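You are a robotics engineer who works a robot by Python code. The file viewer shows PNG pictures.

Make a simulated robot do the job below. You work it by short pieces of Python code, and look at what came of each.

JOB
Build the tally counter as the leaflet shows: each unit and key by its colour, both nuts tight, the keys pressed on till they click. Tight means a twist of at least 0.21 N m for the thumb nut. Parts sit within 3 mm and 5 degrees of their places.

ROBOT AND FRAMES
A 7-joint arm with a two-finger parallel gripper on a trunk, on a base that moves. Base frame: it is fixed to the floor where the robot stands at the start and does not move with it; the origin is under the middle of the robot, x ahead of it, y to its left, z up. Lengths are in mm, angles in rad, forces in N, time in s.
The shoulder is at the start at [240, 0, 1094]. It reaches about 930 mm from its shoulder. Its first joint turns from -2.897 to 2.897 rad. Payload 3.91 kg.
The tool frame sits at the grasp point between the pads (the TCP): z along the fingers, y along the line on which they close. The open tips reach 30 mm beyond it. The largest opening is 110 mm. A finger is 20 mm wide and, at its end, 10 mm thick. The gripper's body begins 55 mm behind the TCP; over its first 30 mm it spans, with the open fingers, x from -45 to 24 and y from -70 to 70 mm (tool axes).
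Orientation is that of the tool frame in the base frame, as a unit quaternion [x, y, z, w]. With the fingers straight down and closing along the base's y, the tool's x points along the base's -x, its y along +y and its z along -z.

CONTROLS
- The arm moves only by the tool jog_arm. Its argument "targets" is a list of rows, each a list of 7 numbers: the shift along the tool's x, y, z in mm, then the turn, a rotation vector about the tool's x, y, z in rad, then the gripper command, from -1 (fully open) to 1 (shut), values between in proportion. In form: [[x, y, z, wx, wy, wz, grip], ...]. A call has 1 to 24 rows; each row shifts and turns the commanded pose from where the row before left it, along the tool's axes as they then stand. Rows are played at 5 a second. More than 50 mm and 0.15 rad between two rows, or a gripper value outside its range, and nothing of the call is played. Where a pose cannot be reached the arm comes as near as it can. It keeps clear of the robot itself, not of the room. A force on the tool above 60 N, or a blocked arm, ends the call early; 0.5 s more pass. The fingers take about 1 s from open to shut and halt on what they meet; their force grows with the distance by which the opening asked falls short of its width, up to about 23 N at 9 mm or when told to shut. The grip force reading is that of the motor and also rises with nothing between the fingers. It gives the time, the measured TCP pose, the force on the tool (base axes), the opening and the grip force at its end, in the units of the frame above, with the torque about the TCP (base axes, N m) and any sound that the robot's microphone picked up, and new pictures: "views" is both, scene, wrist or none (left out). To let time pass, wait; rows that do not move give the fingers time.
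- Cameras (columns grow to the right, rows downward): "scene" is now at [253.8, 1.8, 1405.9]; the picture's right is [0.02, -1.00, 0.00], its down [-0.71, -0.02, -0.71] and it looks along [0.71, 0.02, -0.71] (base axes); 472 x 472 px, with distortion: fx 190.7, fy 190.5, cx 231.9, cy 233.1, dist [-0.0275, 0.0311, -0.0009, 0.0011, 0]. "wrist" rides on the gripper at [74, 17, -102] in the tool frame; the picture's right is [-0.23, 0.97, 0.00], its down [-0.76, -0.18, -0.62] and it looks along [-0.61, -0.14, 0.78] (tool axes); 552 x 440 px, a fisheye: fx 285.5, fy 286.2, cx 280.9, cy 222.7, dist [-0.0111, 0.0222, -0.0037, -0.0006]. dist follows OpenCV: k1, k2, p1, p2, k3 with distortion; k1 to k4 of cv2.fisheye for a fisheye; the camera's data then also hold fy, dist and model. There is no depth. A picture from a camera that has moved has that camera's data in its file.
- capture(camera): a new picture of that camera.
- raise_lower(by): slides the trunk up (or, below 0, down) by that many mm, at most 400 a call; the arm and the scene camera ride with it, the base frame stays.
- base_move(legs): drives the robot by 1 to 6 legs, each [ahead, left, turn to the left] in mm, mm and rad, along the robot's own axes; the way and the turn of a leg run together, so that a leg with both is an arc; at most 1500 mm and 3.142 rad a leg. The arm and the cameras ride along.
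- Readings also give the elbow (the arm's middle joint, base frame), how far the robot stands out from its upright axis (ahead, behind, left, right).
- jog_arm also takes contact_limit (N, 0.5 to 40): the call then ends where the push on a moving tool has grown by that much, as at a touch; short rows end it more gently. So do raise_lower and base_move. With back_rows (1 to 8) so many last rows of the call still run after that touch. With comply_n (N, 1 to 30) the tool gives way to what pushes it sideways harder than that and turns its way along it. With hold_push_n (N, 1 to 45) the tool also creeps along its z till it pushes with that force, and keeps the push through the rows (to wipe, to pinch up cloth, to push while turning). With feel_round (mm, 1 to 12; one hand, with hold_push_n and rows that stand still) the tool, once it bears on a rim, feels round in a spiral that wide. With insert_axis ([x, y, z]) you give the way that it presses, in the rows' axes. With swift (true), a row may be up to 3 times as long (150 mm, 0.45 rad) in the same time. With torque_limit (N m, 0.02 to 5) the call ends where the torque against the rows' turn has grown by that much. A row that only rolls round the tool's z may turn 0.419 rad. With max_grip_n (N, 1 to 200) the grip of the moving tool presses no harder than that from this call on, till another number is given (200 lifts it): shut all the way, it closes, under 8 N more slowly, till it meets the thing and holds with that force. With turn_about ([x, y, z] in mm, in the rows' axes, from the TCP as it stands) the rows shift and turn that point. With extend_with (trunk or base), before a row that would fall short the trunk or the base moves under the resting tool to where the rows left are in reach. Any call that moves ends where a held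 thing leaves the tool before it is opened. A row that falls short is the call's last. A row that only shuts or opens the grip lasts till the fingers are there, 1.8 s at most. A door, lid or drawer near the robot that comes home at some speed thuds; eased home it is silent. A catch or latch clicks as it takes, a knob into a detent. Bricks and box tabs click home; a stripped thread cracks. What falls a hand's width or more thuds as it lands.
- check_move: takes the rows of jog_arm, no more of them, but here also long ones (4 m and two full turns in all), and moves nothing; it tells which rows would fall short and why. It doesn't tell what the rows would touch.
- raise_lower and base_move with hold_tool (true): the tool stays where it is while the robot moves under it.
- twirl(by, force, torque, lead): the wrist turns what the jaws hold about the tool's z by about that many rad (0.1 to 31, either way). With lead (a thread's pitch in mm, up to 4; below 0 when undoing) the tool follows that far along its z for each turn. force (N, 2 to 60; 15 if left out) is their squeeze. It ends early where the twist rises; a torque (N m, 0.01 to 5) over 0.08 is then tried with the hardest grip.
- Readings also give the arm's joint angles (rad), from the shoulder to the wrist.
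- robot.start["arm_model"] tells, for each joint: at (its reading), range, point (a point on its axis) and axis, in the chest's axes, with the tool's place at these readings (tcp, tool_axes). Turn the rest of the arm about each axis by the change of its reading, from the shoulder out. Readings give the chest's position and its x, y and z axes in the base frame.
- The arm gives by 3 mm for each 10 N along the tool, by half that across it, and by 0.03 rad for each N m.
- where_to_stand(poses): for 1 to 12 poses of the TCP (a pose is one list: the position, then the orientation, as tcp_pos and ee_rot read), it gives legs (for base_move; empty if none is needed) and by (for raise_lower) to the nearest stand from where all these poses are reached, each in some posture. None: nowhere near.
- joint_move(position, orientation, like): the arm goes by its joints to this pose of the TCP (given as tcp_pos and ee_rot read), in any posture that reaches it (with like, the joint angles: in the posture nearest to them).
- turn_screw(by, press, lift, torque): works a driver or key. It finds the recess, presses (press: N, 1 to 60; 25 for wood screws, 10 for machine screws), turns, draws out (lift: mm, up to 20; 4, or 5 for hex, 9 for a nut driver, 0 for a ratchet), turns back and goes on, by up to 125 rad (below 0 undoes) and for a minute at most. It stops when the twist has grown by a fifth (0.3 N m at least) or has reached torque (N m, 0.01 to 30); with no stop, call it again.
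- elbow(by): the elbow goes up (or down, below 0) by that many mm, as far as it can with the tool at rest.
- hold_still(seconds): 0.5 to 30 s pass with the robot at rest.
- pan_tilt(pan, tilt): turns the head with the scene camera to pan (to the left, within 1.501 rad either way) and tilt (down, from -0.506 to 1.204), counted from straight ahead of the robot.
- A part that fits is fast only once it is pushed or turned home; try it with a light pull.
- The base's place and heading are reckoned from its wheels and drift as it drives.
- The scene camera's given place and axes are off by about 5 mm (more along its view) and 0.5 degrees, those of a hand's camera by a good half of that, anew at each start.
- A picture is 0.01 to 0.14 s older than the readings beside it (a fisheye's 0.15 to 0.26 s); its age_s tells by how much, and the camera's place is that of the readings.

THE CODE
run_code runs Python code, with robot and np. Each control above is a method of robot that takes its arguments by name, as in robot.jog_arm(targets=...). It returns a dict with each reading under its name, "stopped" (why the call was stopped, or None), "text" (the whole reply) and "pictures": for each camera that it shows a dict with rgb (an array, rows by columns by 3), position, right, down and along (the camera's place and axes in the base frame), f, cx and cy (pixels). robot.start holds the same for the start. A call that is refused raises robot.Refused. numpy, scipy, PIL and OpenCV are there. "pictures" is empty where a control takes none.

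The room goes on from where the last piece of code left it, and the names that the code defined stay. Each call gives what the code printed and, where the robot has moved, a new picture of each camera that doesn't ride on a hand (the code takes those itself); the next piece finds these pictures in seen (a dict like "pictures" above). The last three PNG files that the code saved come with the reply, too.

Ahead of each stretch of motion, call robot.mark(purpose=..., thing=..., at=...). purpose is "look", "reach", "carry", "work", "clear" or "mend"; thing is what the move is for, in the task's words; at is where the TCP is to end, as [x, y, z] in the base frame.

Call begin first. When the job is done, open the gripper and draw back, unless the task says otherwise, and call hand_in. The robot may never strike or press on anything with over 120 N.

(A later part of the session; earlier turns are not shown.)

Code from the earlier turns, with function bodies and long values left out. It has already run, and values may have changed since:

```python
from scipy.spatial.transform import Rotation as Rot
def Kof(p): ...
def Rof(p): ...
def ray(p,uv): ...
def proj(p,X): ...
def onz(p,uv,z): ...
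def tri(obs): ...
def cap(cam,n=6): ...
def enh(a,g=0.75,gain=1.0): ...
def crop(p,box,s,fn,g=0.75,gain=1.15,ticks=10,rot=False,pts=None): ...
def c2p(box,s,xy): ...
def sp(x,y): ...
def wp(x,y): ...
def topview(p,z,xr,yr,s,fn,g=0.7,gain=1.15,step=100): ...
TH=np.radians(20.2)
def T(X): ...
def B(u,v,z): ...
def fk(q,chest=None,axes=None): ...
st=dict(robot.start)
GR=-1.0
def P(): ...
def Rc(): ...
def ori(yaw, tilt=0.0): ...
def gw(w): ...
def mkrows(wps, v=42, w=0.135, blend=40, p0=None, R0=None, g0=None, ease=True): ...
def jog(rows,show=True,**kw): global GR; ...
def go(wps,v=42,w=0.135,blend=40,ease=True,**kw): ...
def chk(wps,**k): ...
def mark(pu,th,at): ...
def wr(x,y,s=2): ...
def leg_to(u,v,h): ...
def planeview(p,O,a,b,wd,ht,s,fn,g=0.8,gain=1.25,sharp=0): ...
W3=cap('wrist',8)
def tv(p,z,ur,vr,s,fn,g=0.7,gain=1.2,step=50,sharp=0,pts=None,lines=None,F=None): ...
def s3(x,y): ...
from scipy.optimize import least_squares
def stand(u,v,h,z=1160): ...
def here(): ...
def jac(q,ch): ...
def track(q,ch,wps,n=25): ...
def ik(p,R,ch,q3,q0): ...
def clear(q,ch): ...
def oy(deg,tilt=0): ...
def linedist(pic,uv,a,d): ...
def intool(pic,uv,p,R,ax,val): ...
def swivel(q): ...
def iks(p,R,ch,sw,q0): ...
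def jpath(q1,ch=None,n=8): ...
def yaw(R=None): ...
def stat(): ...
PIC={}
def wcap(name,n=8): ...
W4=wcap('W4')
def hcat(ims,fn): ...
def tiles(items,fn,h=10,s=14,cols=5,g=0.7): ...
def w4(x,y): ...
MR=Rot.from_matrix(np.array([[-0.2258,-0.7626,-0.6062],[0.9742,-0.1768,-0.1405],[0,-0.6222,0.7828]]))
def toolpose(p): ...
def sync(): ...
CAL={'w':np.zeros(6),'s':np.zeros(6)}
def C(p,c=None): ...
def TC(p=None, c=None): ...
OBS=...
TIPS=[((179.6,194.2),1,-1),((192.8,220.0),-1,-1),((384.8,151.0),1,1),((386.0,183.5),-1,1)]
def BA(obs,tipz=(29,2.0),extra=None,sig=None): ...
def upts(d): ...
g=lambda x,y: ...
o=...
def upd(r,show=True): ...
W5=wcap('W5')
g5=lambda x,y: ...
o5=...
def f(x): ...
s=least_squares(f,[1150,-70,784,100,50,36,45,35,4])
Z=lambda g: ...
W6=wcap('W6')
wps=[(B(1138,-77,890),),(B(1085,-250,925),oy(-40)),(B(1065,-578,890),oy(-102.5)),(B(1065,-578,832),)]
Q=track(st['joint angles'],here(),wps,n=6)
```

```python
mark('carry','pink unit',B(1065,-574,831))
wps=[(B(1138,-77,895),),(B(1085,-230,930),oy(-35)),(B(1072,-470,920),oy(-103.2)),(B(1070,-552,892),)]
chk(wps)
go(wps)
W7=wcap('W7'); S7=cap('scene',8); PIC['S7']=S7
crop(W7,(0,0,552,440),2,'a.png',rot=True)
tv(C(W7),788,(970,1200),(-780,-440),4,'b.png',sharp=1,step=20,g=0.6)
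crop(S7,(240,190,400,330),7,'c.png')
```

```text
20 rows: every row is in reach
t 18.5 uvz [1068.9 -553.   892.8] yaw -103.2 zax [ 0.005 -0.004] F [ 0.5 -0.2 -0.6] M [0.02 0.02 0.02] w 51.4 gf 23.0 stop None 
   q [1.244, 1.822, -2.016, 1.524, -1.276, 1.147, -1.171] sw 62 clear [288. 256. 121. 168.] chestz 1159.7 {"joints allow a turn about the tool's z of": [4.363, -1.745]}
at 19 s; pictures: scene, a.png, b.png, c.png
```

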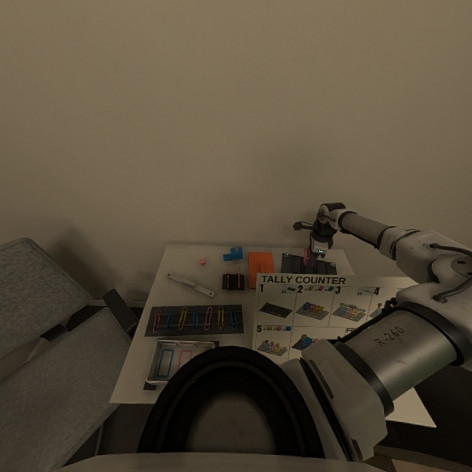

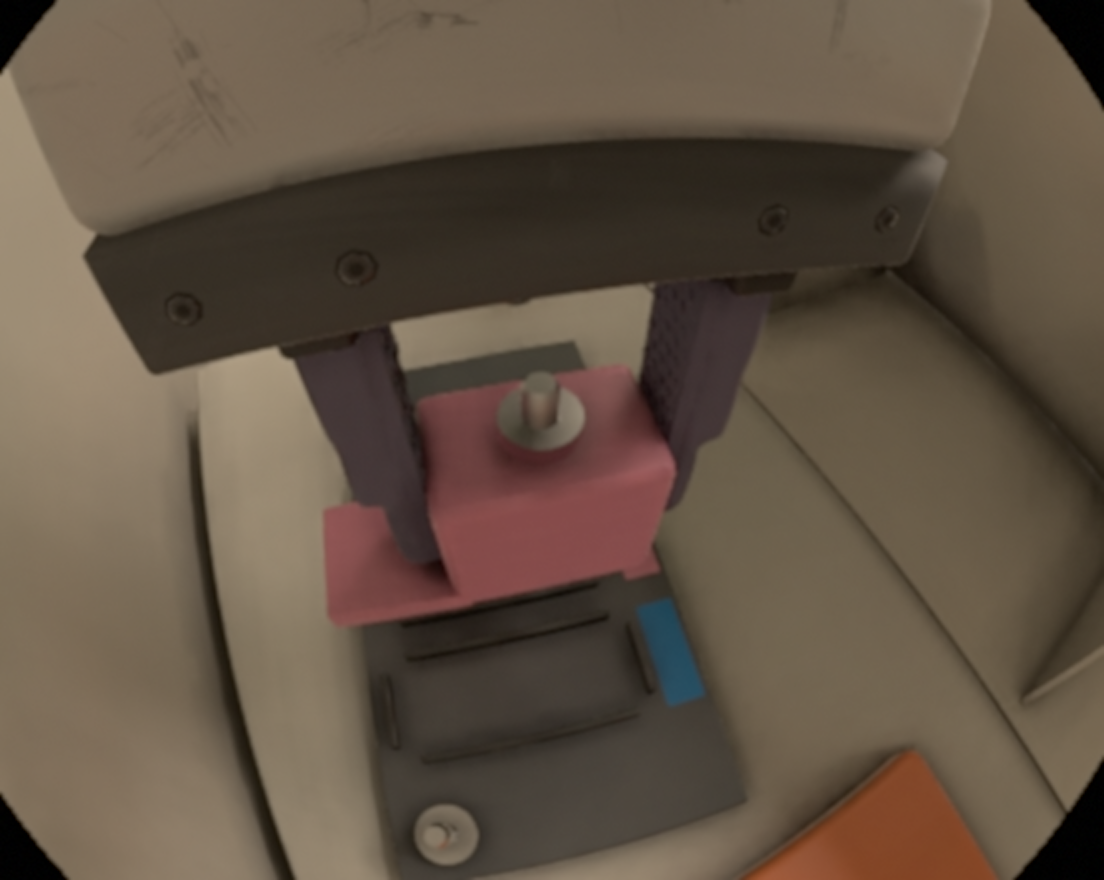

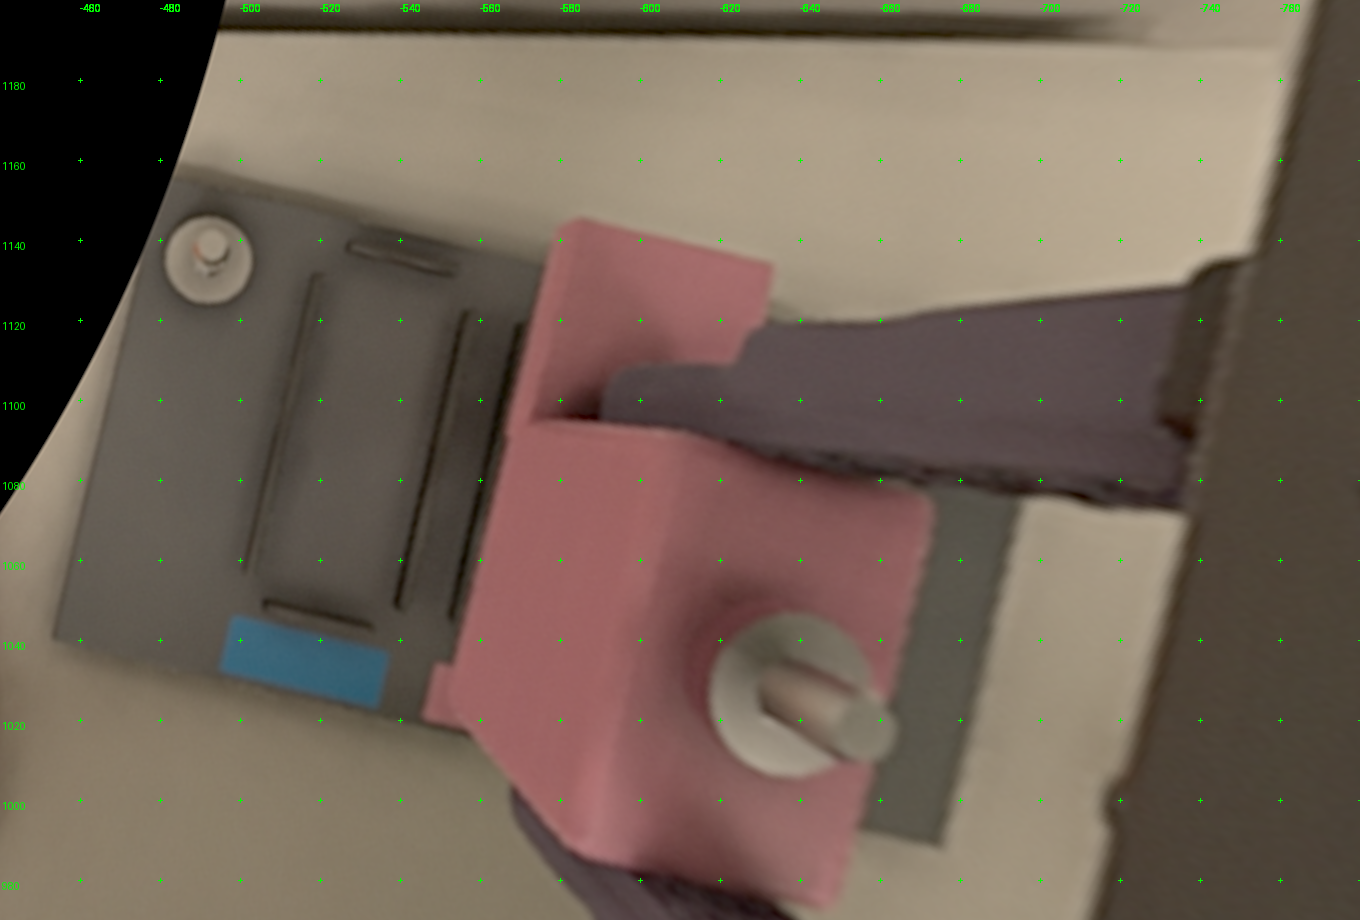

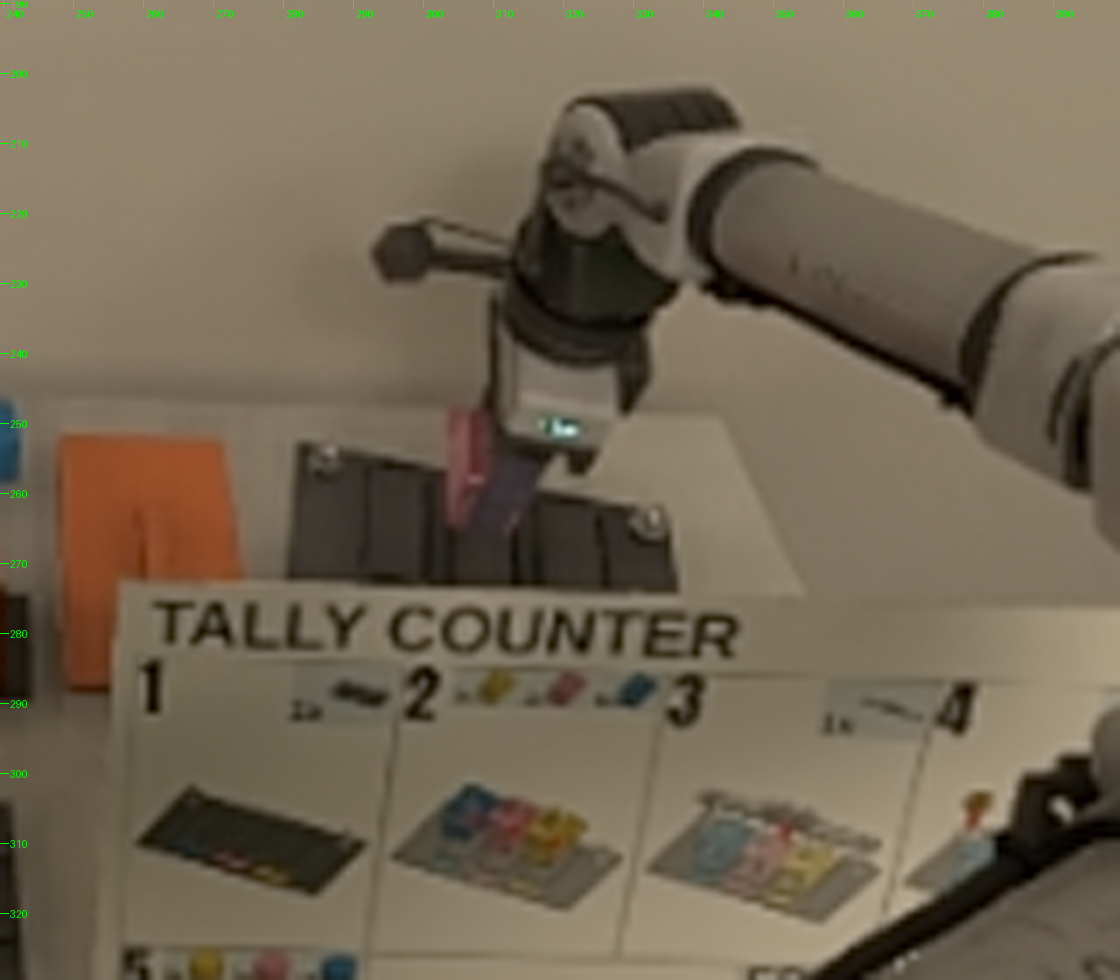

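```python
go([(B(1062.3,-576,846),oy(-103.2))],v=25)
W8=wcap('W8')
crop(W8,(0,0,552,440),2,'a.png',rot=True)
crop(W8,(160,0,420,190),5.5,'b.png',g=0.6)
crop(W7,(160,0,420,190),5.5,'c.png',g=0.6)
```

```text
t 19.9 uvz [1062.7 -575.1  845.7] yaw -103.31 zax [-0.003 -0.005] F [-0.2 -0.3 -1.4] M [-0.03  0.    0.  ] w 51.4 gf 22.9 stop None 
   q [1.241, 1.742, -2.07, 1.454, -1.321, 1.108, -1.22] sw 62 clear [266. 233.  83. 162.] chestz 1159.7 {"joints allow a turn about the tool's z of": [4.363, -1.745]}
at 20 s; pictures: scene, a.png, b.png, c.png
```

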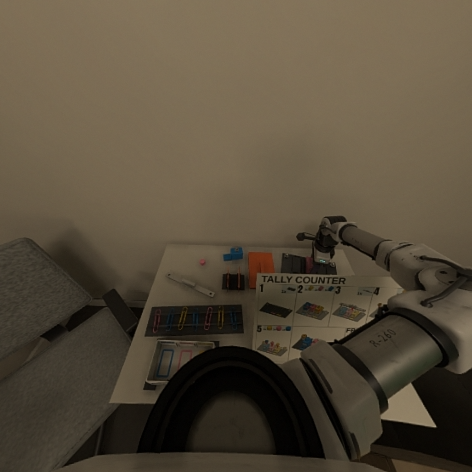

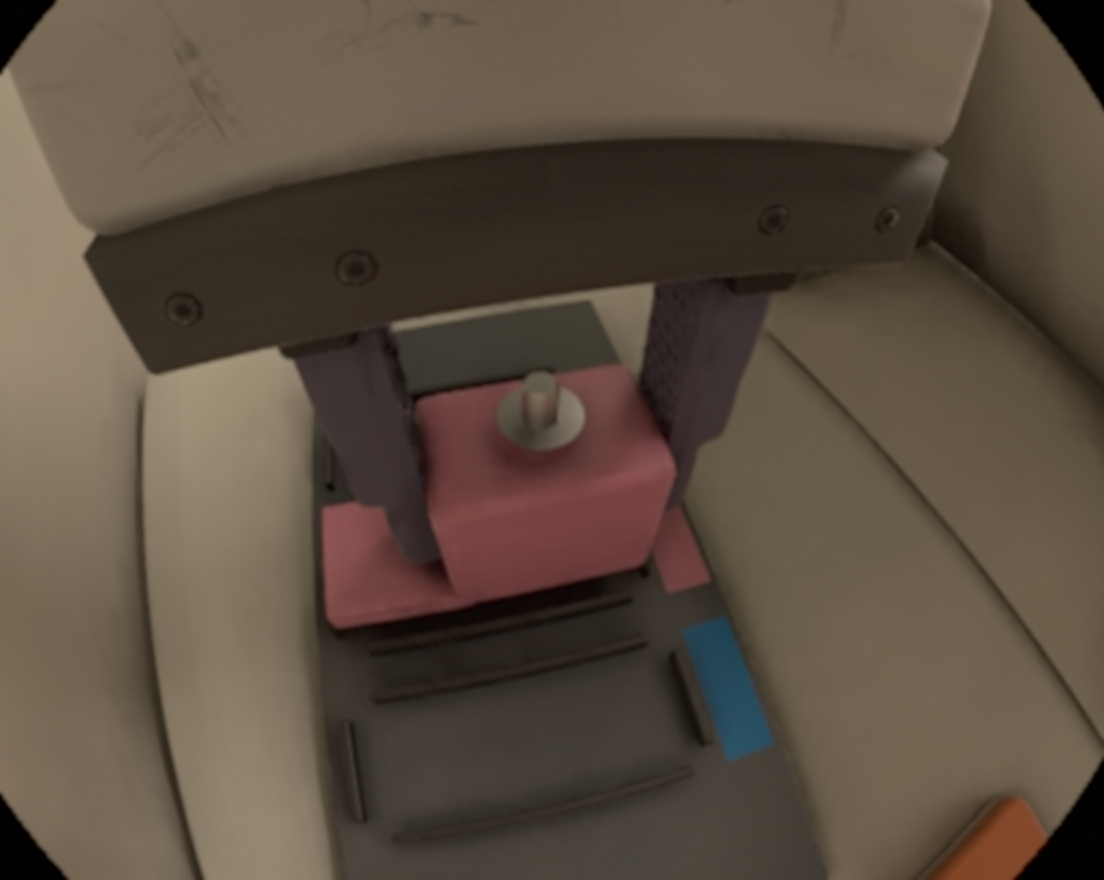

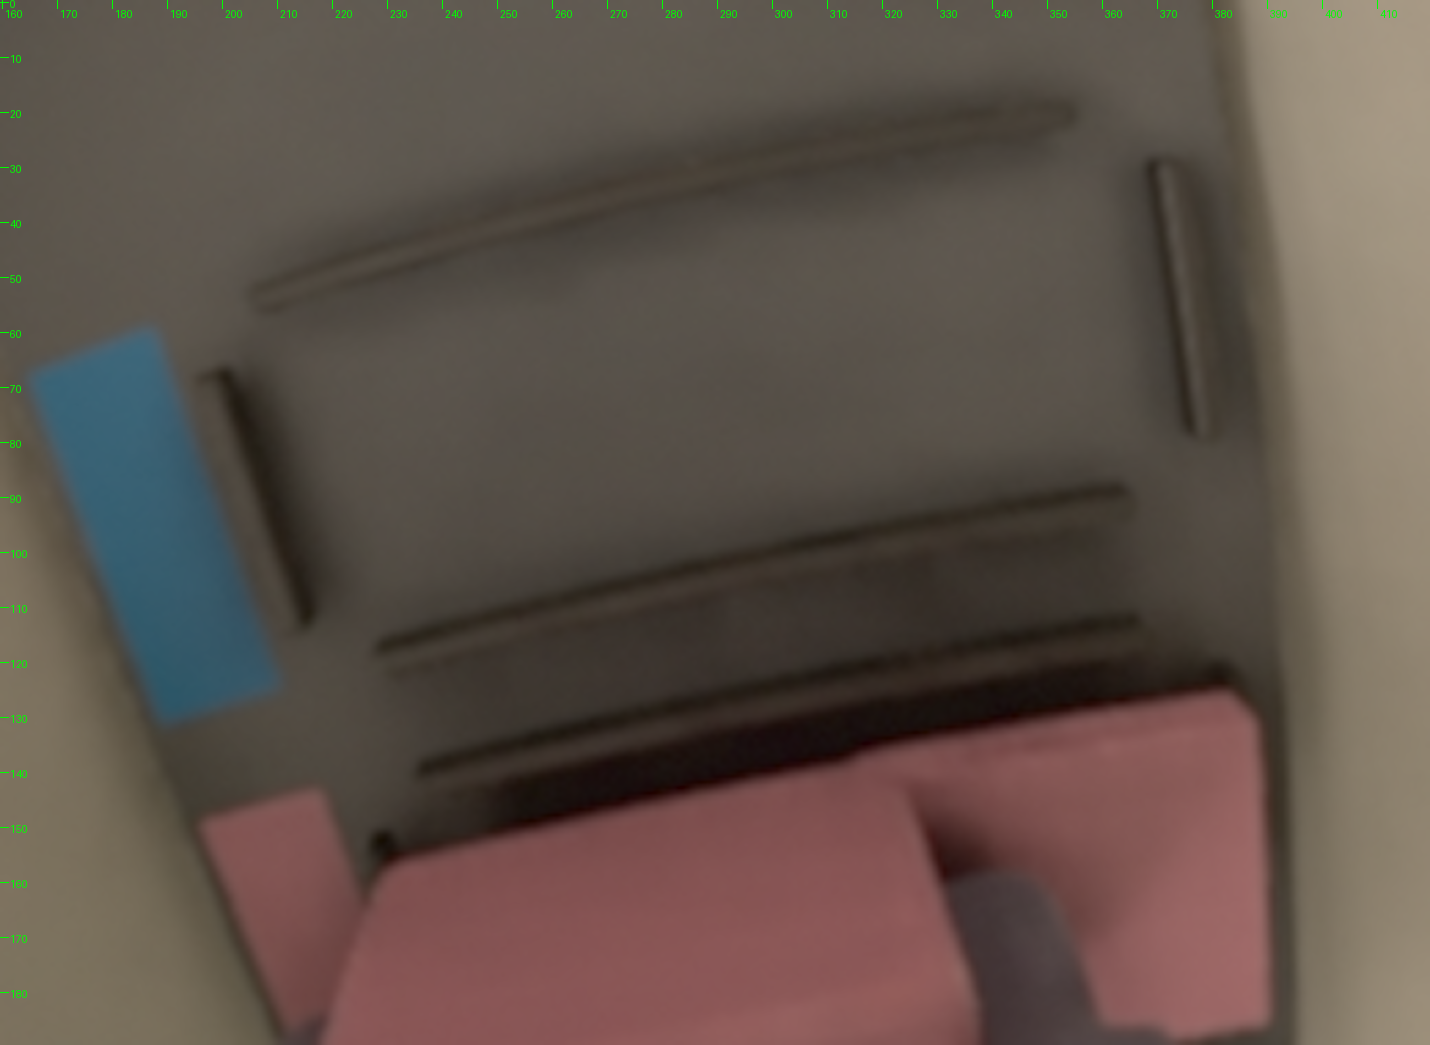

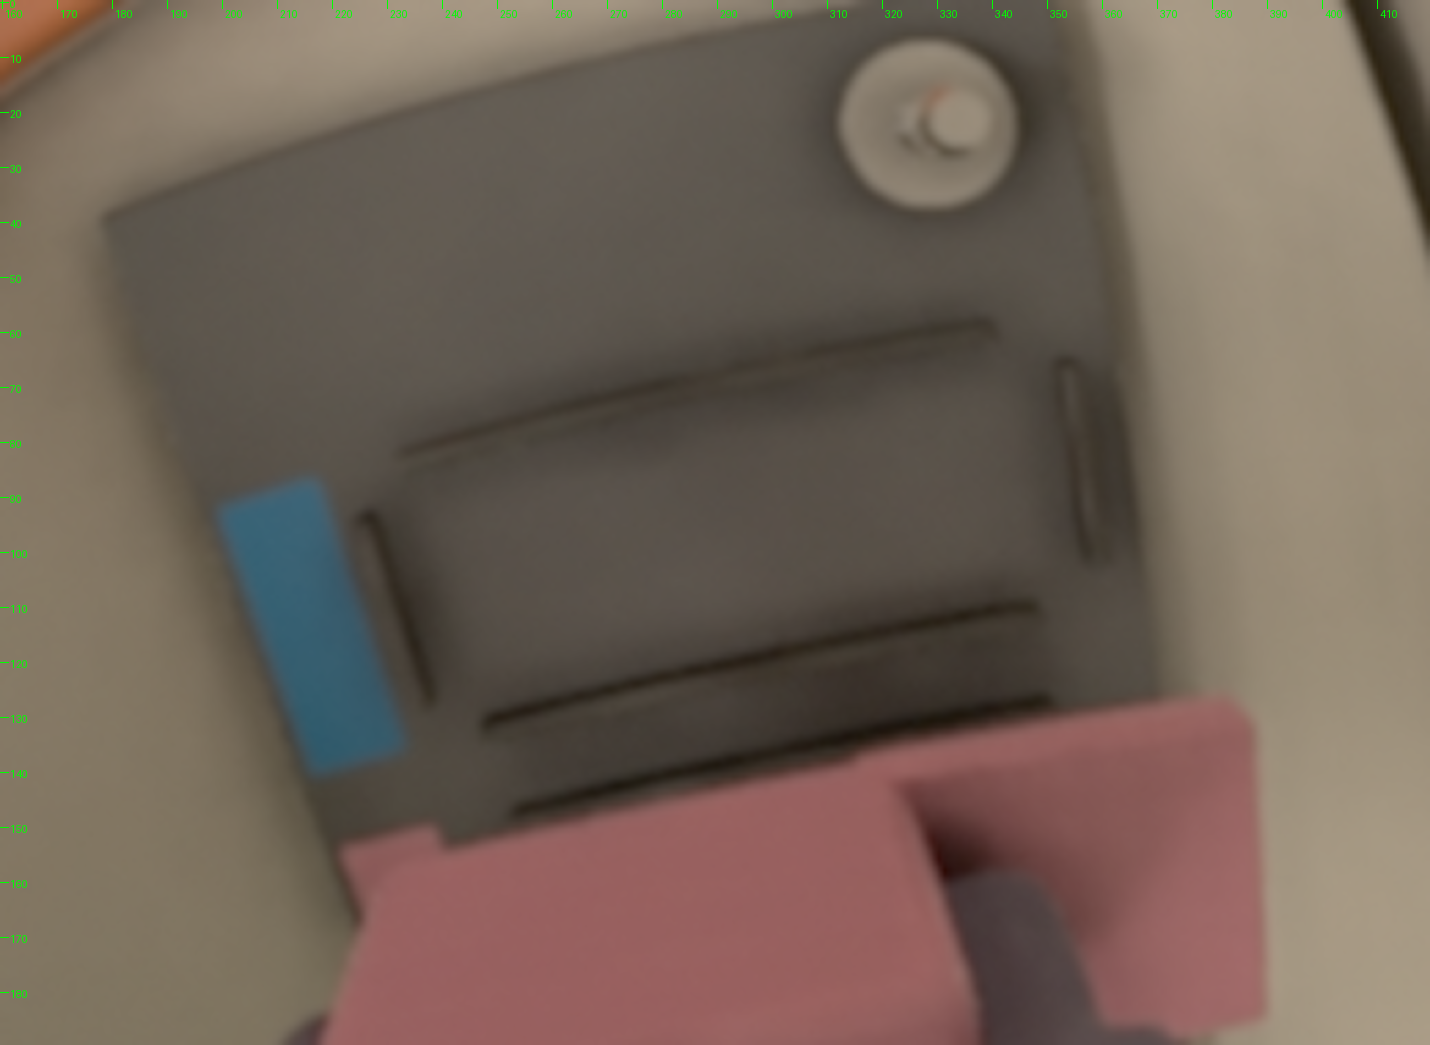

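```python
def Cp(p,c,d):
    q=C(p,c)
    if d is not None:
        R=Rot.from_rotvec(d[3:]); t=p['tcp']; q['position']=t+R.apply(q['position']-t)+d[:3]; q['right'],q['down'],q['along']=(R.as_matrix()@Rof(q)).T
    return q
DV={}
def BA(obs,tipz=(29,2.0),extra=None,quiet=False,sp=0.5,sr=0.002):
    names=list(obs); X0=np.array([tri([(C(PIC[k]),np.array(uv)) for k,uv in obs[n].items()])[0] for n in names])
    views=sorted({k for n in names for k in obs[n]}); wv=[k for k in views if k[0]=='W']; nv=6*len(wv)
    idx={k:[i for i,n in enumerate(names) if k in obs[n]] for k in views}; uvs={k:np.array([obs[names[i]][k] for i in idx[k]]) for k in views}
    def res(x):
        cw,cs=x[:6],x[6:12]; D=dict(zip(wv,x[14:14+nv].reshape(-1,6))); X=x[14+nv:].reshape(-1,3)
        return {k:proj(Cp(PIC[k],cw if k[0]=='W' else cs,D.get(k)),X[idx[k]])-uvs[k] for k in views},D,X
    def f(x):
        cw,cs,tz,tx=x[:6],x[6:12],x[12],x[13]; E,D,X=res(x); tc=TC(c=cw)
        r=[E[k].ravel()/0.5 for k in views]+[(proj(tc,[a*tx,b*55.05,tz])-uv)/0.7 for uv,a,b in TIPS]+[cw[:3]/2.5,cw[3:]/0.005,cs[:3]/5,cs[3:]/0.008,[(tz-tipz[0])/tipz[1]]]+[np.r_[d[:3]/sp,d[3:]/sr] for d in D.values()]
        if extra: r.append(extra(dict(zip(names,X)),cw))
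        return np.concatenate(r)
    s=least_squares(f,np.r_[CAL['w'],CAL['s'],29,9.5,np.zeros(nv),X0.ravel()],loss='soft_l1',f_scale=1.5,x_scale='jac')
    sd=np.sqrt(np.diag(np.linalg.inv(s.jac.T@s.jac))); x=s.x; E,D,X=res(x)
    print('cost',round(s.cost,1),'dof',len(s.fun)-len(x),'w(tool axes)',MR.apply(x[:3]),np.degrees(x[3:6]),'sd',sd[:3],np.degrees(sd[3:6]),'\n s',x[6:9],np.degrees(x[9:12]),'tip',x[12:14])
    for k in wv: print(k,T(D[k][:3]).round(2),np.degrees(T(D[k][3:])).round(2),end='; ')
    print()
    for j,n in enumerate(names):
        if not quiet or n in quiet: print(n,T(X[j]).round(1),sd[14+nv+3*j:17+nv+3*j].round(1),np.concatenate([E[k][idx[k].index(j)] for k in obs[n]]).round(1))
    DV.update(D)
    return x[:6],x[6:12],dict(zip(names,X))
h=lambda x,y:c2p((160,0),5.5,(x,y)); g3=lambda x,y:c2p((0,0),4.5,(x,y)); g6=lambda x,y:c2p((190,130),6,(x,y))
OBS['pkey']['W5']=(212.3,87.7); OBS['pkey']['W6']=wr(716,664); OBS['btab']['W4']=(94,188.3); OBS['btab']['W6']=wr(966,584); OBS['pcollar']['W4']=(212.2,232.9)
OBS['tBL']['W5']=(445,208.8); OBS['tBL']['W4']=(377.5,232.4)
OBS['bl1']={'W7':h(215,507),'W8':h(24,374),'W3':g3(1212,247)}
OBS['bl2']={'W7':h(319,474),'W8':h(157,323),'W3':g3(1217,281)}
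OBS['bl3']={'W7':h(411,749),'W8':h(286,688),'W3':g3(1111,293)}
OBS['bl4']={'W7':h(312,779),'W8':h(162,731),'W3':g3(1104,258)}
OBS['pl1']={'W7':h(337,849),'W8':h(197,823),'W3':g3(1078,263)}
OBS['pl2']={'W7':h(436,821),'W8':h(322,785),'W3':g3(1085,298)}
OBS['baseFL']={'W7':h(100,216),'W3':g3(1318,227)}
OBS['baseFR']={'W7':wr(573,342),'W8':wr(591,301),'W3':g3(750,321)}
OBS['bossL']={'W7':h(929,124),'W3':g3(1297,456)}
OBS['orFR']={'W7':wr(915,750),'W8':wr(1021,796),'W3':g3(1334,55)}
def ex(X,cw):
    z=np.array([X[k][2] for k in('bl1','bl2','bl3','bl4','pl1','pl2','baseFL','baseFR','baseBL')]); t=np.array([X[k][2] for k in('btab','tBL','tBR','pfb+','ptb+')])
    return np.r_[(z-z.mean())/0.3,(t-t.mean())/0.5]
CAL['w'],CAL['s'],PT=BA(OBS,extra=ex)
o6={'fb+':h(391,864),'ft+':g6(138,448),'ft-':g6(290,777),'bt+':g6(888,308),'bt-':g6(923,652),'j+':g6(808,77),'tt+':h(1260,719),'tt-':h(1272,1022),'tb+':h(1232,685)}
def inhand(oo,dims=None,x0=None):
    def f(x):
        M=upts(np.r_[52,x[6:]] if dims is None else dims); R=Rot.from_rotvec(x[3:6])*Rot.from_matrix(np.array([[0,1,0],[1,0,0],[0,0,-1]]))
        return np.concatenate([proj(TC(),x[:3]+R.apply(M[k]))-uv for k,uv in oo.items()]+[x[3:6]/0.01])
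    s=least_squares(f,[0,0,43,0,0,0]+([33,45,35,6] if dims is None else [])); print(s.x,s.fun.round(1)); return s.x
inhand(o6)
tv(C(W8),PT['bl1'][2]+2,(1010,1160),(-620,-480),7,'a.png',sharp=1,step=10,g=0.55,gain=1.6)
```

```text
cost 33.1 dof 87 w(tool axes) [1.217 0.276 3.328] [ 0.027 -0.188  0.166] sd [0.484 1.086 1.446] [0.159 0.149 0.111] 
 s [ 4.685 -0.499 -3.06 ] [-0.312  0.601 -0.42 ] tip [27.447  9.476]
W3 [-0.01 -0.23 -0.06] [-0.07 -0.   -0.06]; W4 [-0.15 -0.09 -0.58] [ 0.05  0.   -0.09]; W5 [-0.18  0.65  0.62] [-0.01  0.04  0.  ]; W6 [ 0.37 -0.51 -0.06] [ 0.03 -0.01  0.07]; W7 [0.61 1.88 0.32] [ 0.07  0.02 -0.08]; W8 [-0.15 -0.5  -0.22] [-0.09 -0.01  0.08]; 
holeL [1025.7   14.7  784.4] [0.7 0.8 2.8] [-0.1  0.2  0.2 -0.3 -0.1  0.3]
holeR [ 947.6 -168.4  785.9] [0.8 1.8 2.8] [-0.   0.  -0.2  0.2]
pkey [1096.1 -116.4  793.4] [0.7 0.5 2.2] [ 0.3 -0.2  0.1  0.1 -0.  -0.1  0.4  0.  -0.6  0. ]
btab [1110.1 -209.5  781.7] [0.8 0.8 2. ] [ 0.   0.1 -0.   0.1 -0.  -0.3 -0.8 -0.4  0.6  0.1]
tBL [1200.8   68.9  781.7] [1.  1.2 2.1] [-0.1 -0.1 -0.3  0.1  0.4  0.   0.3  0. ]
baseBL [1156.5 -477.3  793.4] [1.3 1.1 2.2] [0.1 0.  0.2 0.1]
tBR [1195.7 -770.7  781.7] [2.6 1.7 2.1] [-0.1  0.  -0.3  0. ]
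orBL [1163.9 -320.4  783.9] [4.2 3.3 7.6] [-0.  -0.  -0.  -0.1]
orBR [1153.7 -428.3  795.6] [5.6 2.3 9. ] [0.1 0.1 0.1 0.2]
leafTR [ 881.6 -742.1 1044.2] [3.1 5.5 5.3] [ 0.1 -0.1  0.1 -0.2]
pfb+ [1129.5 -104.6  781.7] [0.8 0.5 2.1] [-0.1  0.1  0.1 -0. ]
pft- [1163.   -99.5  824.4] [1.7 0.5 2.7] [-0.2 -0.3  0.1  0.2]
pbt+ [1122.   -55.2  823.6] [0.9 0.5 2.3] [ 0.2  0.3 -0.1 -0.2]
pbt- [1152.2  -48.9  825.1] [1.1 0.6 2.4] [-0.1 -0.1  0.1  0.1]
ptt+ [1113.6  -21.3  786.6] [0.8 0.7 2.5] [ 0.2  0.3 -0.2 -0.3]
ptt- [1148.1  -14.6  785.4] [1.  0.8 2.6] [ 0.1  0.2 -0.1 -0.2]
ptb+ [1112.8  -21.3  781.8] [0.7 0.6 2.1] [ 0.2  0.1 -0.1 -0.1]
pcollar [1142.   -77.5  829.7] [1.2 0.5 2.5] [-0.3 -0.4  0.2  0.3]
pstem [1142.8  -77.1  838.7] [1.3 0.5 2.5] [-0.4 -0.6  0.2  0.4]
bcollar [1137.4 -265.6  831.3] [0.9 0.9 2. ] [-0.  0.  0. -0.  0.  0.]
bl1 [1034.3 -492.5  793.5] [0.6 0.6 2.2] [ 0.  -0.1  0.  -0.1 -0.4 -0.3]
bl2 [1048.4 -495.9  793.5] [0.5 0.6 2.2] [ 0.1 -0.1 -0.  -0.1 -0.7 -0.5]
bl3 [1039.3 -534.7  793.4] [0.5 0.7 2.2] [ 0.1 -0.1  0.   0.1  0.1 -0.3]
bl4 [1025.  -531.9  793.4] [0.6 0.7 2.2] [ 0.2  0.  -0.2  0.1  0.1  0.2]
pl1 [1022.4 -542.5  793.4] [0.6 0.7 2.2] [ 0.1 -0.1 -0.1 -0.1 -0.4 -0.1]
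pl2 [1036.9 -545.6  793.5] [0.5 0.7 2.2] [ 0.1 -0.   0.  -0.1 -0.4 -0.5]
baseFL [1041.7 -451.7  793.3] [0.7 0.7 2.2] [-0.2  0.1  0.   0.7]
baseFR [ 991.1 -670.3  793.3] [0.7 1.5 2.2] [-0.5  0.3  0.1  0.2  0.9  0.6]
bossL [1132.7 -489.3  805.1] [1.  0.7 4.1] [-0.  -0.  -0.1  0. ]
orFR [ 975.6 -425.2  793.1] [1.  0.8 2.1] [-0.6 -0.3  0.5  0.5  0.5  0.4]
[-0.28  -0.05  45.845 -0.     0.003 -0.003 32.776 47.738 34.719  9.77 ] [-0.8 -0.8  0.4  0.5  0.1 -0.7 -1.  -1.4  1.2  1.6 -0.1  0.   0.3  1.1  0.3 -1.2 -0.4  1.  -0.   0.3 -0.3]
at 20 s; pictures: a.png
```

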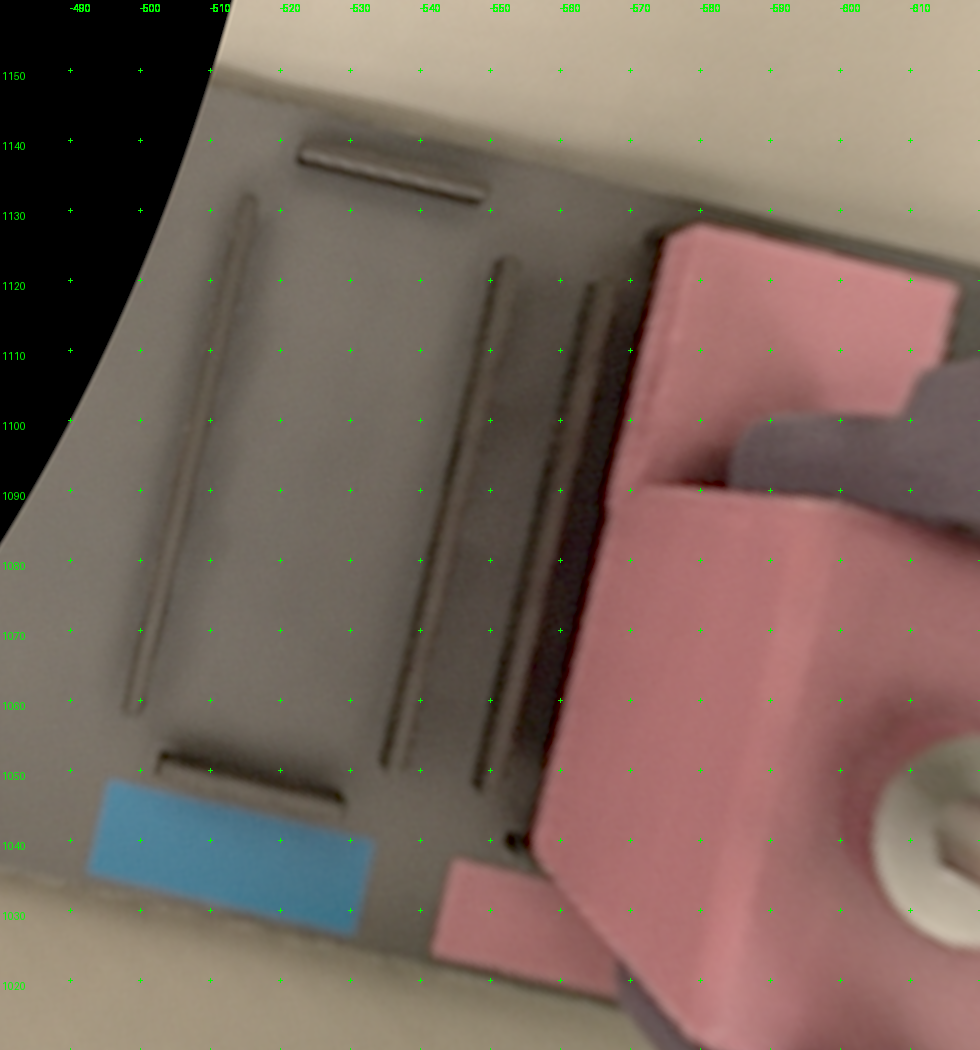

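```python
zv=PT['bl1'][2]+2
def a8(x,y): return proj(C(W8),B(1160-y/7,-480-x/7,zv))
AB=np.radians(-12.8); bx=B(np.cos(AB),np.sin(AB),0); by=B(-np.sin(AB),np.cos(AB),0); O8=B(1079.3,-575.8,0)
loc=lambda X:np.array([(X-O8)@bx,(X-O8)@by]).round(1)
for n,xy in [('railLb',(248,197)),('railLf',(133,714)),('rail2b',(508,258)),('rail2f',(395,770)),('rail3b',(607,283)),('rail3f',(491,792)),('stopB',(394,174)),('stopF',(252,790)),('stopBin',(391,184)),('stopFin',(254,777)),('pstopF',(514,838))]: print(n,loc(onz(C(W8),a8(*xy),796.4)),loc(onz(C(W8),a8(*xy),793.4)))
for z in (802,804.2,806):
    print(z,[loc(onz(C(W8),a8(*xy),z)) for xy in [(668,234),(605,505),(607,520),(530,835)]],[loc(onz(C(W8),a8(*xy),z+8)) for xy in [(700,222),(960,286)]])
for L in (50,51,52):
    def f(x):
        M=upts(np.r_[L,x[6:]]); R=Rot.from_rotvec(x[3:6])*Rot.from_matrix(np.array([[0,1,0],[1,0,0],[0,0,-1]]))
        return np.concatenate([proj(TC(),x[:3]+R.apply(M[k]))-uv for k,uv in o6.items()]+[x[3:6]/0.01,[(x[2]-41.5)/0.5]])
    s=least_squares(f,[0,0,43,0,0,0,33,45,35,6]); print(L,s.cost,s.x,s.fun.round(1))
```

```text
railLb [37.6 70.5] [38.4 70.5]
railLf [-37.5  70.2] [-38.3  70.1]
rail2b [37.4 32.6] [38.1 31.8]
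rail2f [-37.   32.2] [-37.8  31.3]
rail3b [37.  18.1] [37.7 17. ]
rail3f [-37.1  18.2] [-37.9  17.1]
stopB [45.4 51. ] [46.3 50.6]
stopF [-44.3  51.3] [-45.2  50.9]
stopBin [43.9 51.1] [44.8 50.7]
stopFin [-42.4  51.5] [-43.3  51. ]
pstopF [-42.7  13.5] [-43.6  12.4]
802 [array([44.1, 13.5]), array([ 6.1, 13.7]), array([ 4.1, 13. ]), array([-40.1,  13.7])] [array([44.1, 13.2]), array([ 43.5, -21.3])]
804.2 [array([43.4, 14.4]), array([ 6. , 14.6]), array([ 4.1, 13.9]), array([-39.5,  14.6])] [array([43.4, 14.1]), array([ 42.8, -19.8])]
806 [array([42.9, 15.2]), array([ 6. , 15.4]), array([ 4.1, 14.7]), array([-39. ,  15.4])] [array([42.9, 14.9]), array([ 42.3, -18.6])]
50 6.903846194854034 [ 2.253  0.511 41.37   0.001  0.001 -0.002 31.557 46.683 33.751  9.816] [-0.5 -1.1  0.7  0.5  0.2 -0.7 -1.2 -1.3  1.   1.6 -0.3  0.1  0.3  1.2  0.3 -1.3 -0.6  0.8  0.1  0.1 -0.2 -0.3]
51 7.104463839418095 [ 1.619  0.421 41.668 -0.002  0.006 -0.004 32.09  45.83  33.58   9.048] [-1.2 -0.4  0.1  0.5 -0.1 -0.8 -0.8 -1.5  1.5  1.5  0.3 -0.1  0.2  1.1  0.2 -1.  -0.2  1.2 -0.2  0.6 -0.4  0.3]
52 10.591830765288686 [ 0.985  0.33  41.972 -0.005  0.01  -0.006 32.615 45.007 33.407  8.294] [-2.   0.3 -0.5  0.5 -0.3 -0.8 -0.4 -1.8  1.9  1.4  0.8 -0.3  0.   0.9  0.1 -0.8  0.1  1.5 -0.5  1.  -0.6  0.9]
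at 20 s; pictures: none, as the robot has not moved
```

```python
p=P()-1.2*bx+1.2*by
r=go([([p[0],p[1],841],oy(-102.8)),([p[0],p[1],832],)],v=3,blend=1,ease=False,contact_limit=4)
W9=wcap('W9')
crop(W9,(160,60,420,250),5.5,'a.png',g=0.55,gain=1.5)
```

```text
t 21.3 uvz [1063.  -574.2  839.8] yaw -102.73 zax [-0.003  0.003] F [ 0.1 -0.5  0.1] M [-0.03  0.05  0.  ] w 51.4 gf 22.7 stop stopped in row 5: the force on the tool changed by as much as was asked; the commanded pose now lies on the row's line, as far along as the tool got 
   q [1.241, 1.73, -2.073, 1.45, -1.323, 1.101, -1.232] sw 62 clear [263. 230.  77. 162.] chestz 1159.6 {"joints allow a turn about the tool's z of": [4.363, -1.745], 'stopped in row 5': "the force on the tool changed by as much as was asked; the commanded pose now lies on the row's line, as far along as the tool got"}
time_s: 21.3
tcp_pos: [1194.8, -172.5, 837.5]
ee_rot: [0.66, 0.752, 0.001, -0.003]
wrist_force: [0.3, -0.4, 0.1]
wrist_torque: [-0.05, 0.04, 0.0]
gripper_width: 51.4
grasp_force: 22.7
joint angles: [1.241, 1.73, -2.073, 1.45, -1.323, 1.101, -1.232]
elbow: [891.6, -290.1, 1200.9]
joints allow a turn about the tool's z of: [4.363, -1.745]
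trunk travel left (down, up): [-674.0, 8.0]
robot x, y, heading: [416.2, -119.6, 0.363]
stands out: [771.0, 340.0, 340.0, 407.0]
chest position: [543.6, -68.5, 1159.6]
chest axes: [[0.9351, 0.3544, 0.0], [-0.3544, 0.9351, 0.0], [0.0, 0.0, 1.0]]
head pan, tilt: [0.021, 0.785]
stopped in row 5: the force on the tool changed by as much as was asked; the commanded pose now lies on the row's line, as far along as the tool got
at 21 s; pictures: scene, a.png
```

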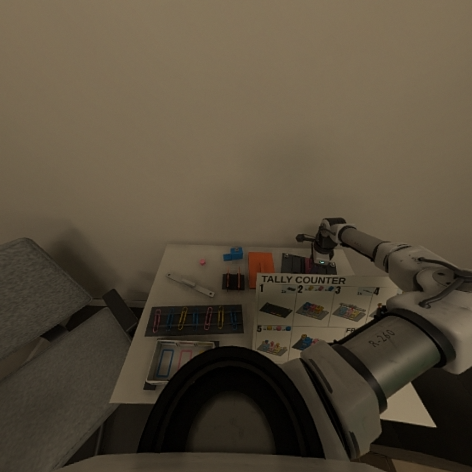

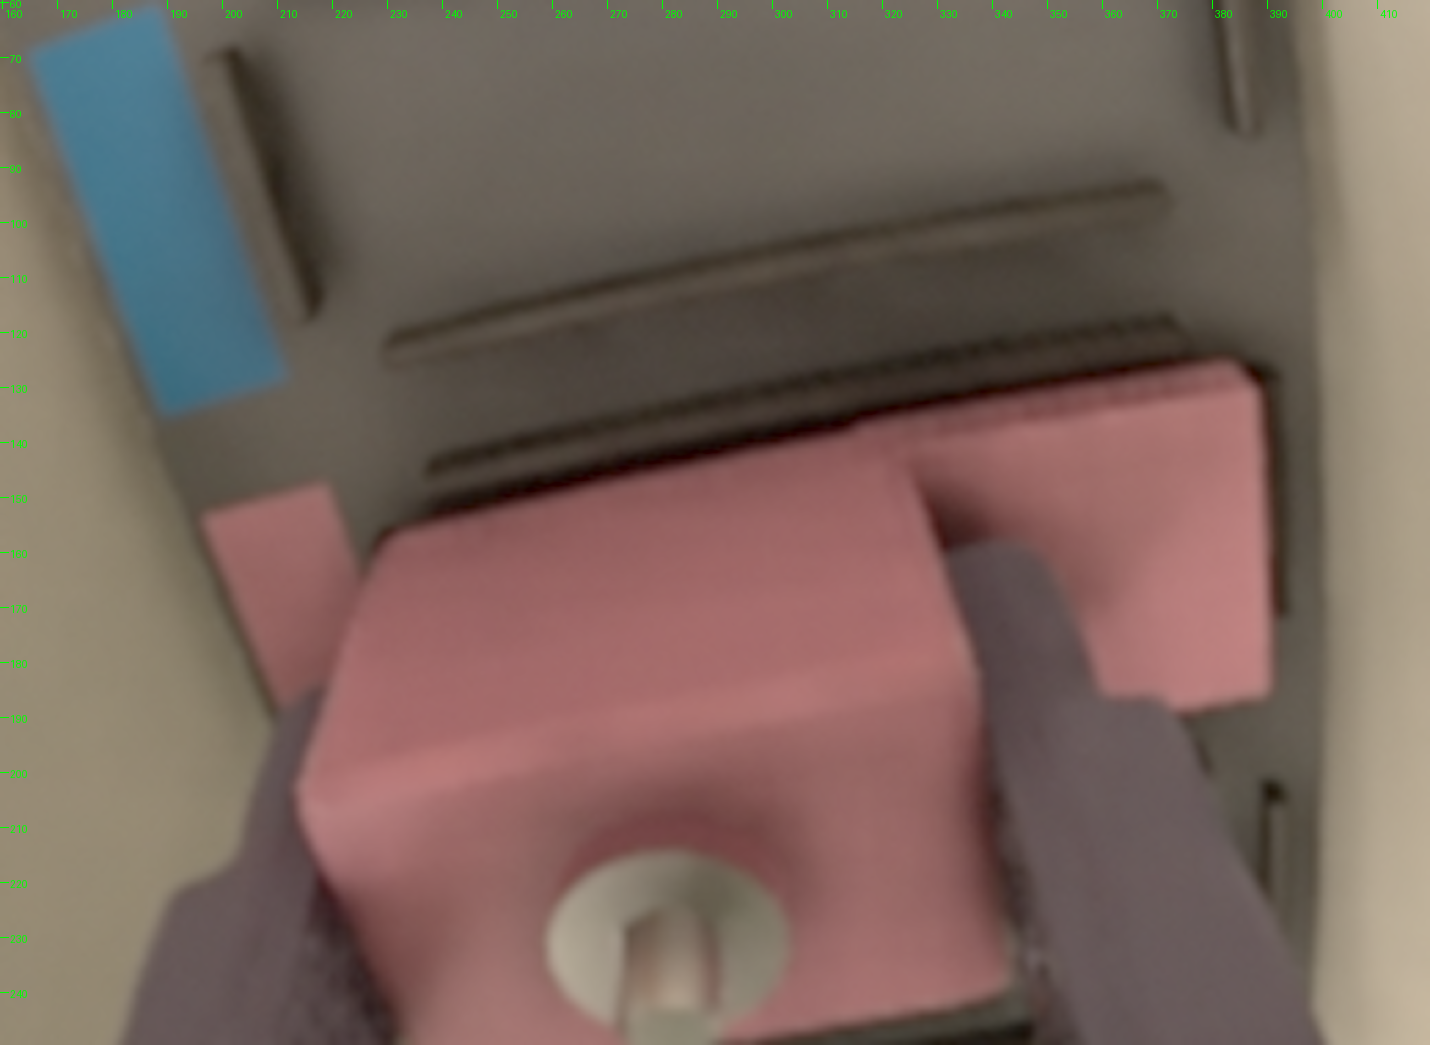

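```python
h9=lambda x,y:c2p((160,60),5.5,(x,y))
def pnp(p,o,sp=1.5,sr=0.003,pts=None):
    pts=pts or PT
    X=np.array([pts[k] for k in o]); uv=np.array([o[k] for k in o])
    s=least_squares(lambda d:np.r_[(proj(Cp(p,None,d),X)-uv).ravel()/0.4,d[:3]/sp,d[3:]/sr],np.zeros(6),x_scale='jac')
    print('pnp',T(s.x[:3]).round(2),np.degrees(T(s.x[3:])).round(2),(s.fun[:-6]*0.4).round(1)); return Cp(p,None,s.x)
c9=pnp(W9,{'bl1':h9(25,54),'bl2':h9(160,0),'bl3':h9(292,381),'bl4':h9(166,421),'pl1':h9(201,515),'pl2':h9(329,480)})
for n,xy in [('rail2b',(1163,198)),('rail2f',(386,358)),('rail3b',(1178,335)),('rail3f',(428,480)),('rail3f foot',(425,460)),('stopB0',(1268,370)),('stopB1',(1285,615)),('bstopB',(1243,135)),('bstopF',(300,325))]): print(n,loc(onz(c9,h9(*xy),797)),loc(onz(c9,h9(*xy),793.4)))
for z in (793.4,797,799):
    print(z,[loc(onz(c9,h9(*xy),z)) for xy in [(1232,358),(858,424),(845,432),(388,535)]],[loc(onz(c9,h9(*xy),z+8)) for xy in [(1260,388),(1272,692)]])
print('tcp z by pnp',c9['position'][2]-(C(W9)['position'][2]-P()[2]))
tv(c9,797,(1015,1150),(-660,-510),8,'a.png',sharp=1,step=10,g=0.5,gain=1.8)
```

```text
Traceback (most recent call last):
  File "code29", line 9
    for n,xy in [('rail2b',(1163,198)),('rail2f',(386,358)),('rail3b',(1178,335)),('rail3f',(428,480)),('rail3f foot',(425,460)),('stopB0',(1268,370)),('stopB1',(1285,615)),('bstopB',(1243,135)),('bstopF',(300,325))]): print(n,loc(onz(c9,h9(*xy),797)),loc(onz(c9,h9(*xy),793.4)))
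                                                                                                                                                                                                                        ^
SyntaxError: unmatched ')'
at 21 s; pictures: none, as the robot has not moved
```

```python
h9=lambda x,y:c2p((160,60),5.5,(x,y))
def pnp(p,o,sp=1.5,sr=0.003,pts=None):
    pts=pts or PT
    X=np.array([pts[k] for k in o]); uv=np.array([o[k] for k in o])
    s=least_squares(lambda d:np.r_[(proj(Cp(p,None,d),X)-uv).ravel()/0.4,d[:3]/sp,d[3:]/sr],np.zeros(6),x_scale='jac')
    print('pnp',T(s.x[:3]).round(2),np.degrees(T(s.x[3:])).round(2),(s.fun[:-6]*0.4).round(1)); return Cp(p,None,s.x)
c9=pnp(W9,{'bl1':h9(25,54),'bl2':h9(160,0),'bl3':h9(292,381),'bl4':h9(166,421),'pl1':h9(201,515),'pl2':h9(329,480)})
D=dict(rail2b=(1163,198),rail2f=(386,358),rail3b=(1178,335),rail3f=(428,480),rail3foot=(425,460),stopB0=(1268,370),stopB1=(1285,615),bstopB=(1243,135),bstopF=(300,325))
for n,xy in D.items(): print(n,loc(onz(c9,h9(*xy),797)),loc(onz(c9,h9(*xy),793.4)))
for z in (793.4,797,799):
    print(z,[loc(onz(c9,h9(*xy),z)) for xy in [(1232,358),(858,424),(845,432),(388,535)]],[loc(onz(c9,h9(*xy),z+8)) for xy in [(1260,388),(1272,692)]])
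print('tcp z by pnp',c9['position'][2]-(C(W9)['position'][2]-P()[2]))
tv(c9,797,(1015,1150),(-660,-510),8,'a.png',sharp=1,step=10,g=0.5,gain=1.8)
```

```text
pnp [-1.33 -0.38  0.24] [-0.05  0.05 -0.13] [ 0.1 -0.2  0.5  0.3  0.1 -0.2 -0.4  0.3 -0.3  0.2 -0.  -0.3]
rail2b [37.  32.1] [37.9 31. ]
rail2f [-37.4  31.9] [-38.4  30.8]
rail3b [37.  18.2] [37.9 16.8]
rail3f [-37.3  18.6] [-38.3  17.2]
rail3foot [-36.9  20.7] [-37.9  19.4]
stopB0 [45.9 13.2] [47.1 11.7]
stopB1 [ 46.6 -15. ] [ 47.8 -17.2]
bstopB [45.4 37.2] [46.6 36.3]
bstopF [-44.4  37.4] [-45.5  36.5]
793.4 [array([43.3, 13.5]), array([ 4.8, 13.2]), array([ 3.4, 12.6]), array([-44.2,  12.4])] [array([43.6, 13.3]), array([ 43.5, -21.5])]
797 [array([42.3, 15. ]), array([ 4.7, 14.7]), array([ 3.3, 14.1]), array([-43.1,  13.9])] [array([42.5, 14.8]), array([ 42.4, -19.1])]
799 [array([41.7, 15.8]), array([ 4.6, 15.5]), array([ 3.3, 14.9]), array([-42.4,  14.7])] [array([41.8, 15.7]), array([ 41.8, -17.7])]
tcp z by pnp 839.9698151064539
at 21 s; pictures: a.png
```

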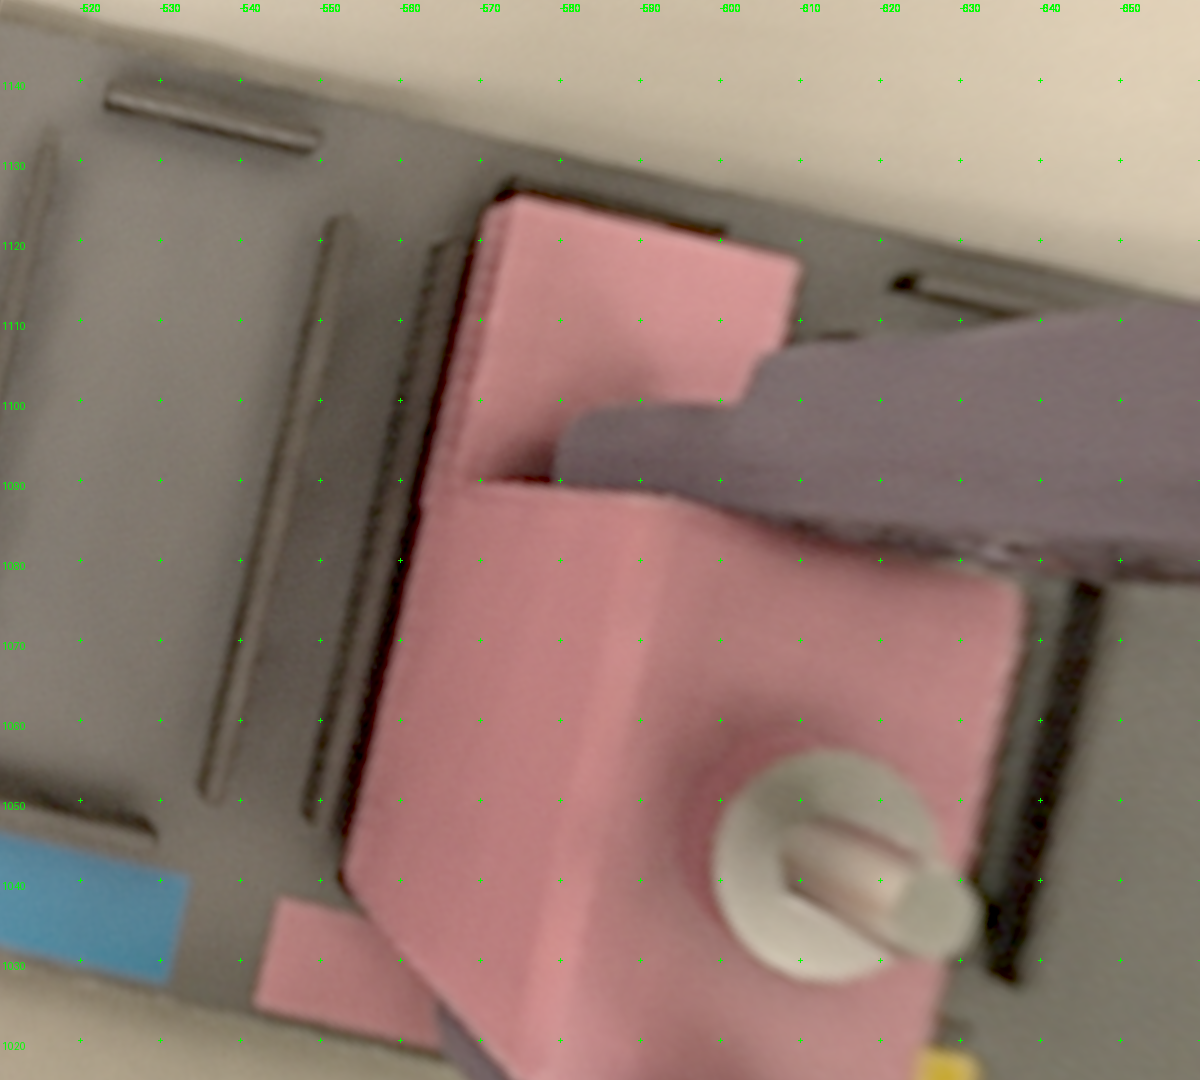

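```python
def rel(d,dyaw=0,g=None):
    R=Rc().inv(); return [float(x) for x in np.r_[R.apply(np.array(d,float)),R.apply([0,0,np.radians(dyaw)]),GR if g is None else g]]
r=jog([rel(1.1*bx+1.3*by,-0.3),Z(1.0)]+[rel([0,0,-1.5])]*5,contact_limit=5)
W10=wcap('W10')
crop(W10,(160,50,420,240),5.5,'a.png',g=0.55,gain=1.5)
```

```text
t 22.9 uvz [1063.7 -572.6  831.1] yaw -103.22 zax [0.001 0.003] F [ 0.7 -0.2  1.8] M [-0.05 -0.1   0.04] w 51.4 gf 22.8 stop None 
   q [1.236, 1.719, -2.08, 1.445, -1.33, 1.091, -1.22] sw 62 clear [259. 226.  73. 162.] chestz 1159.7 {"joints allow a turn about the tool's z of": [4.363, -1.745]}
at 23 s; pictures: scene, a.png
```

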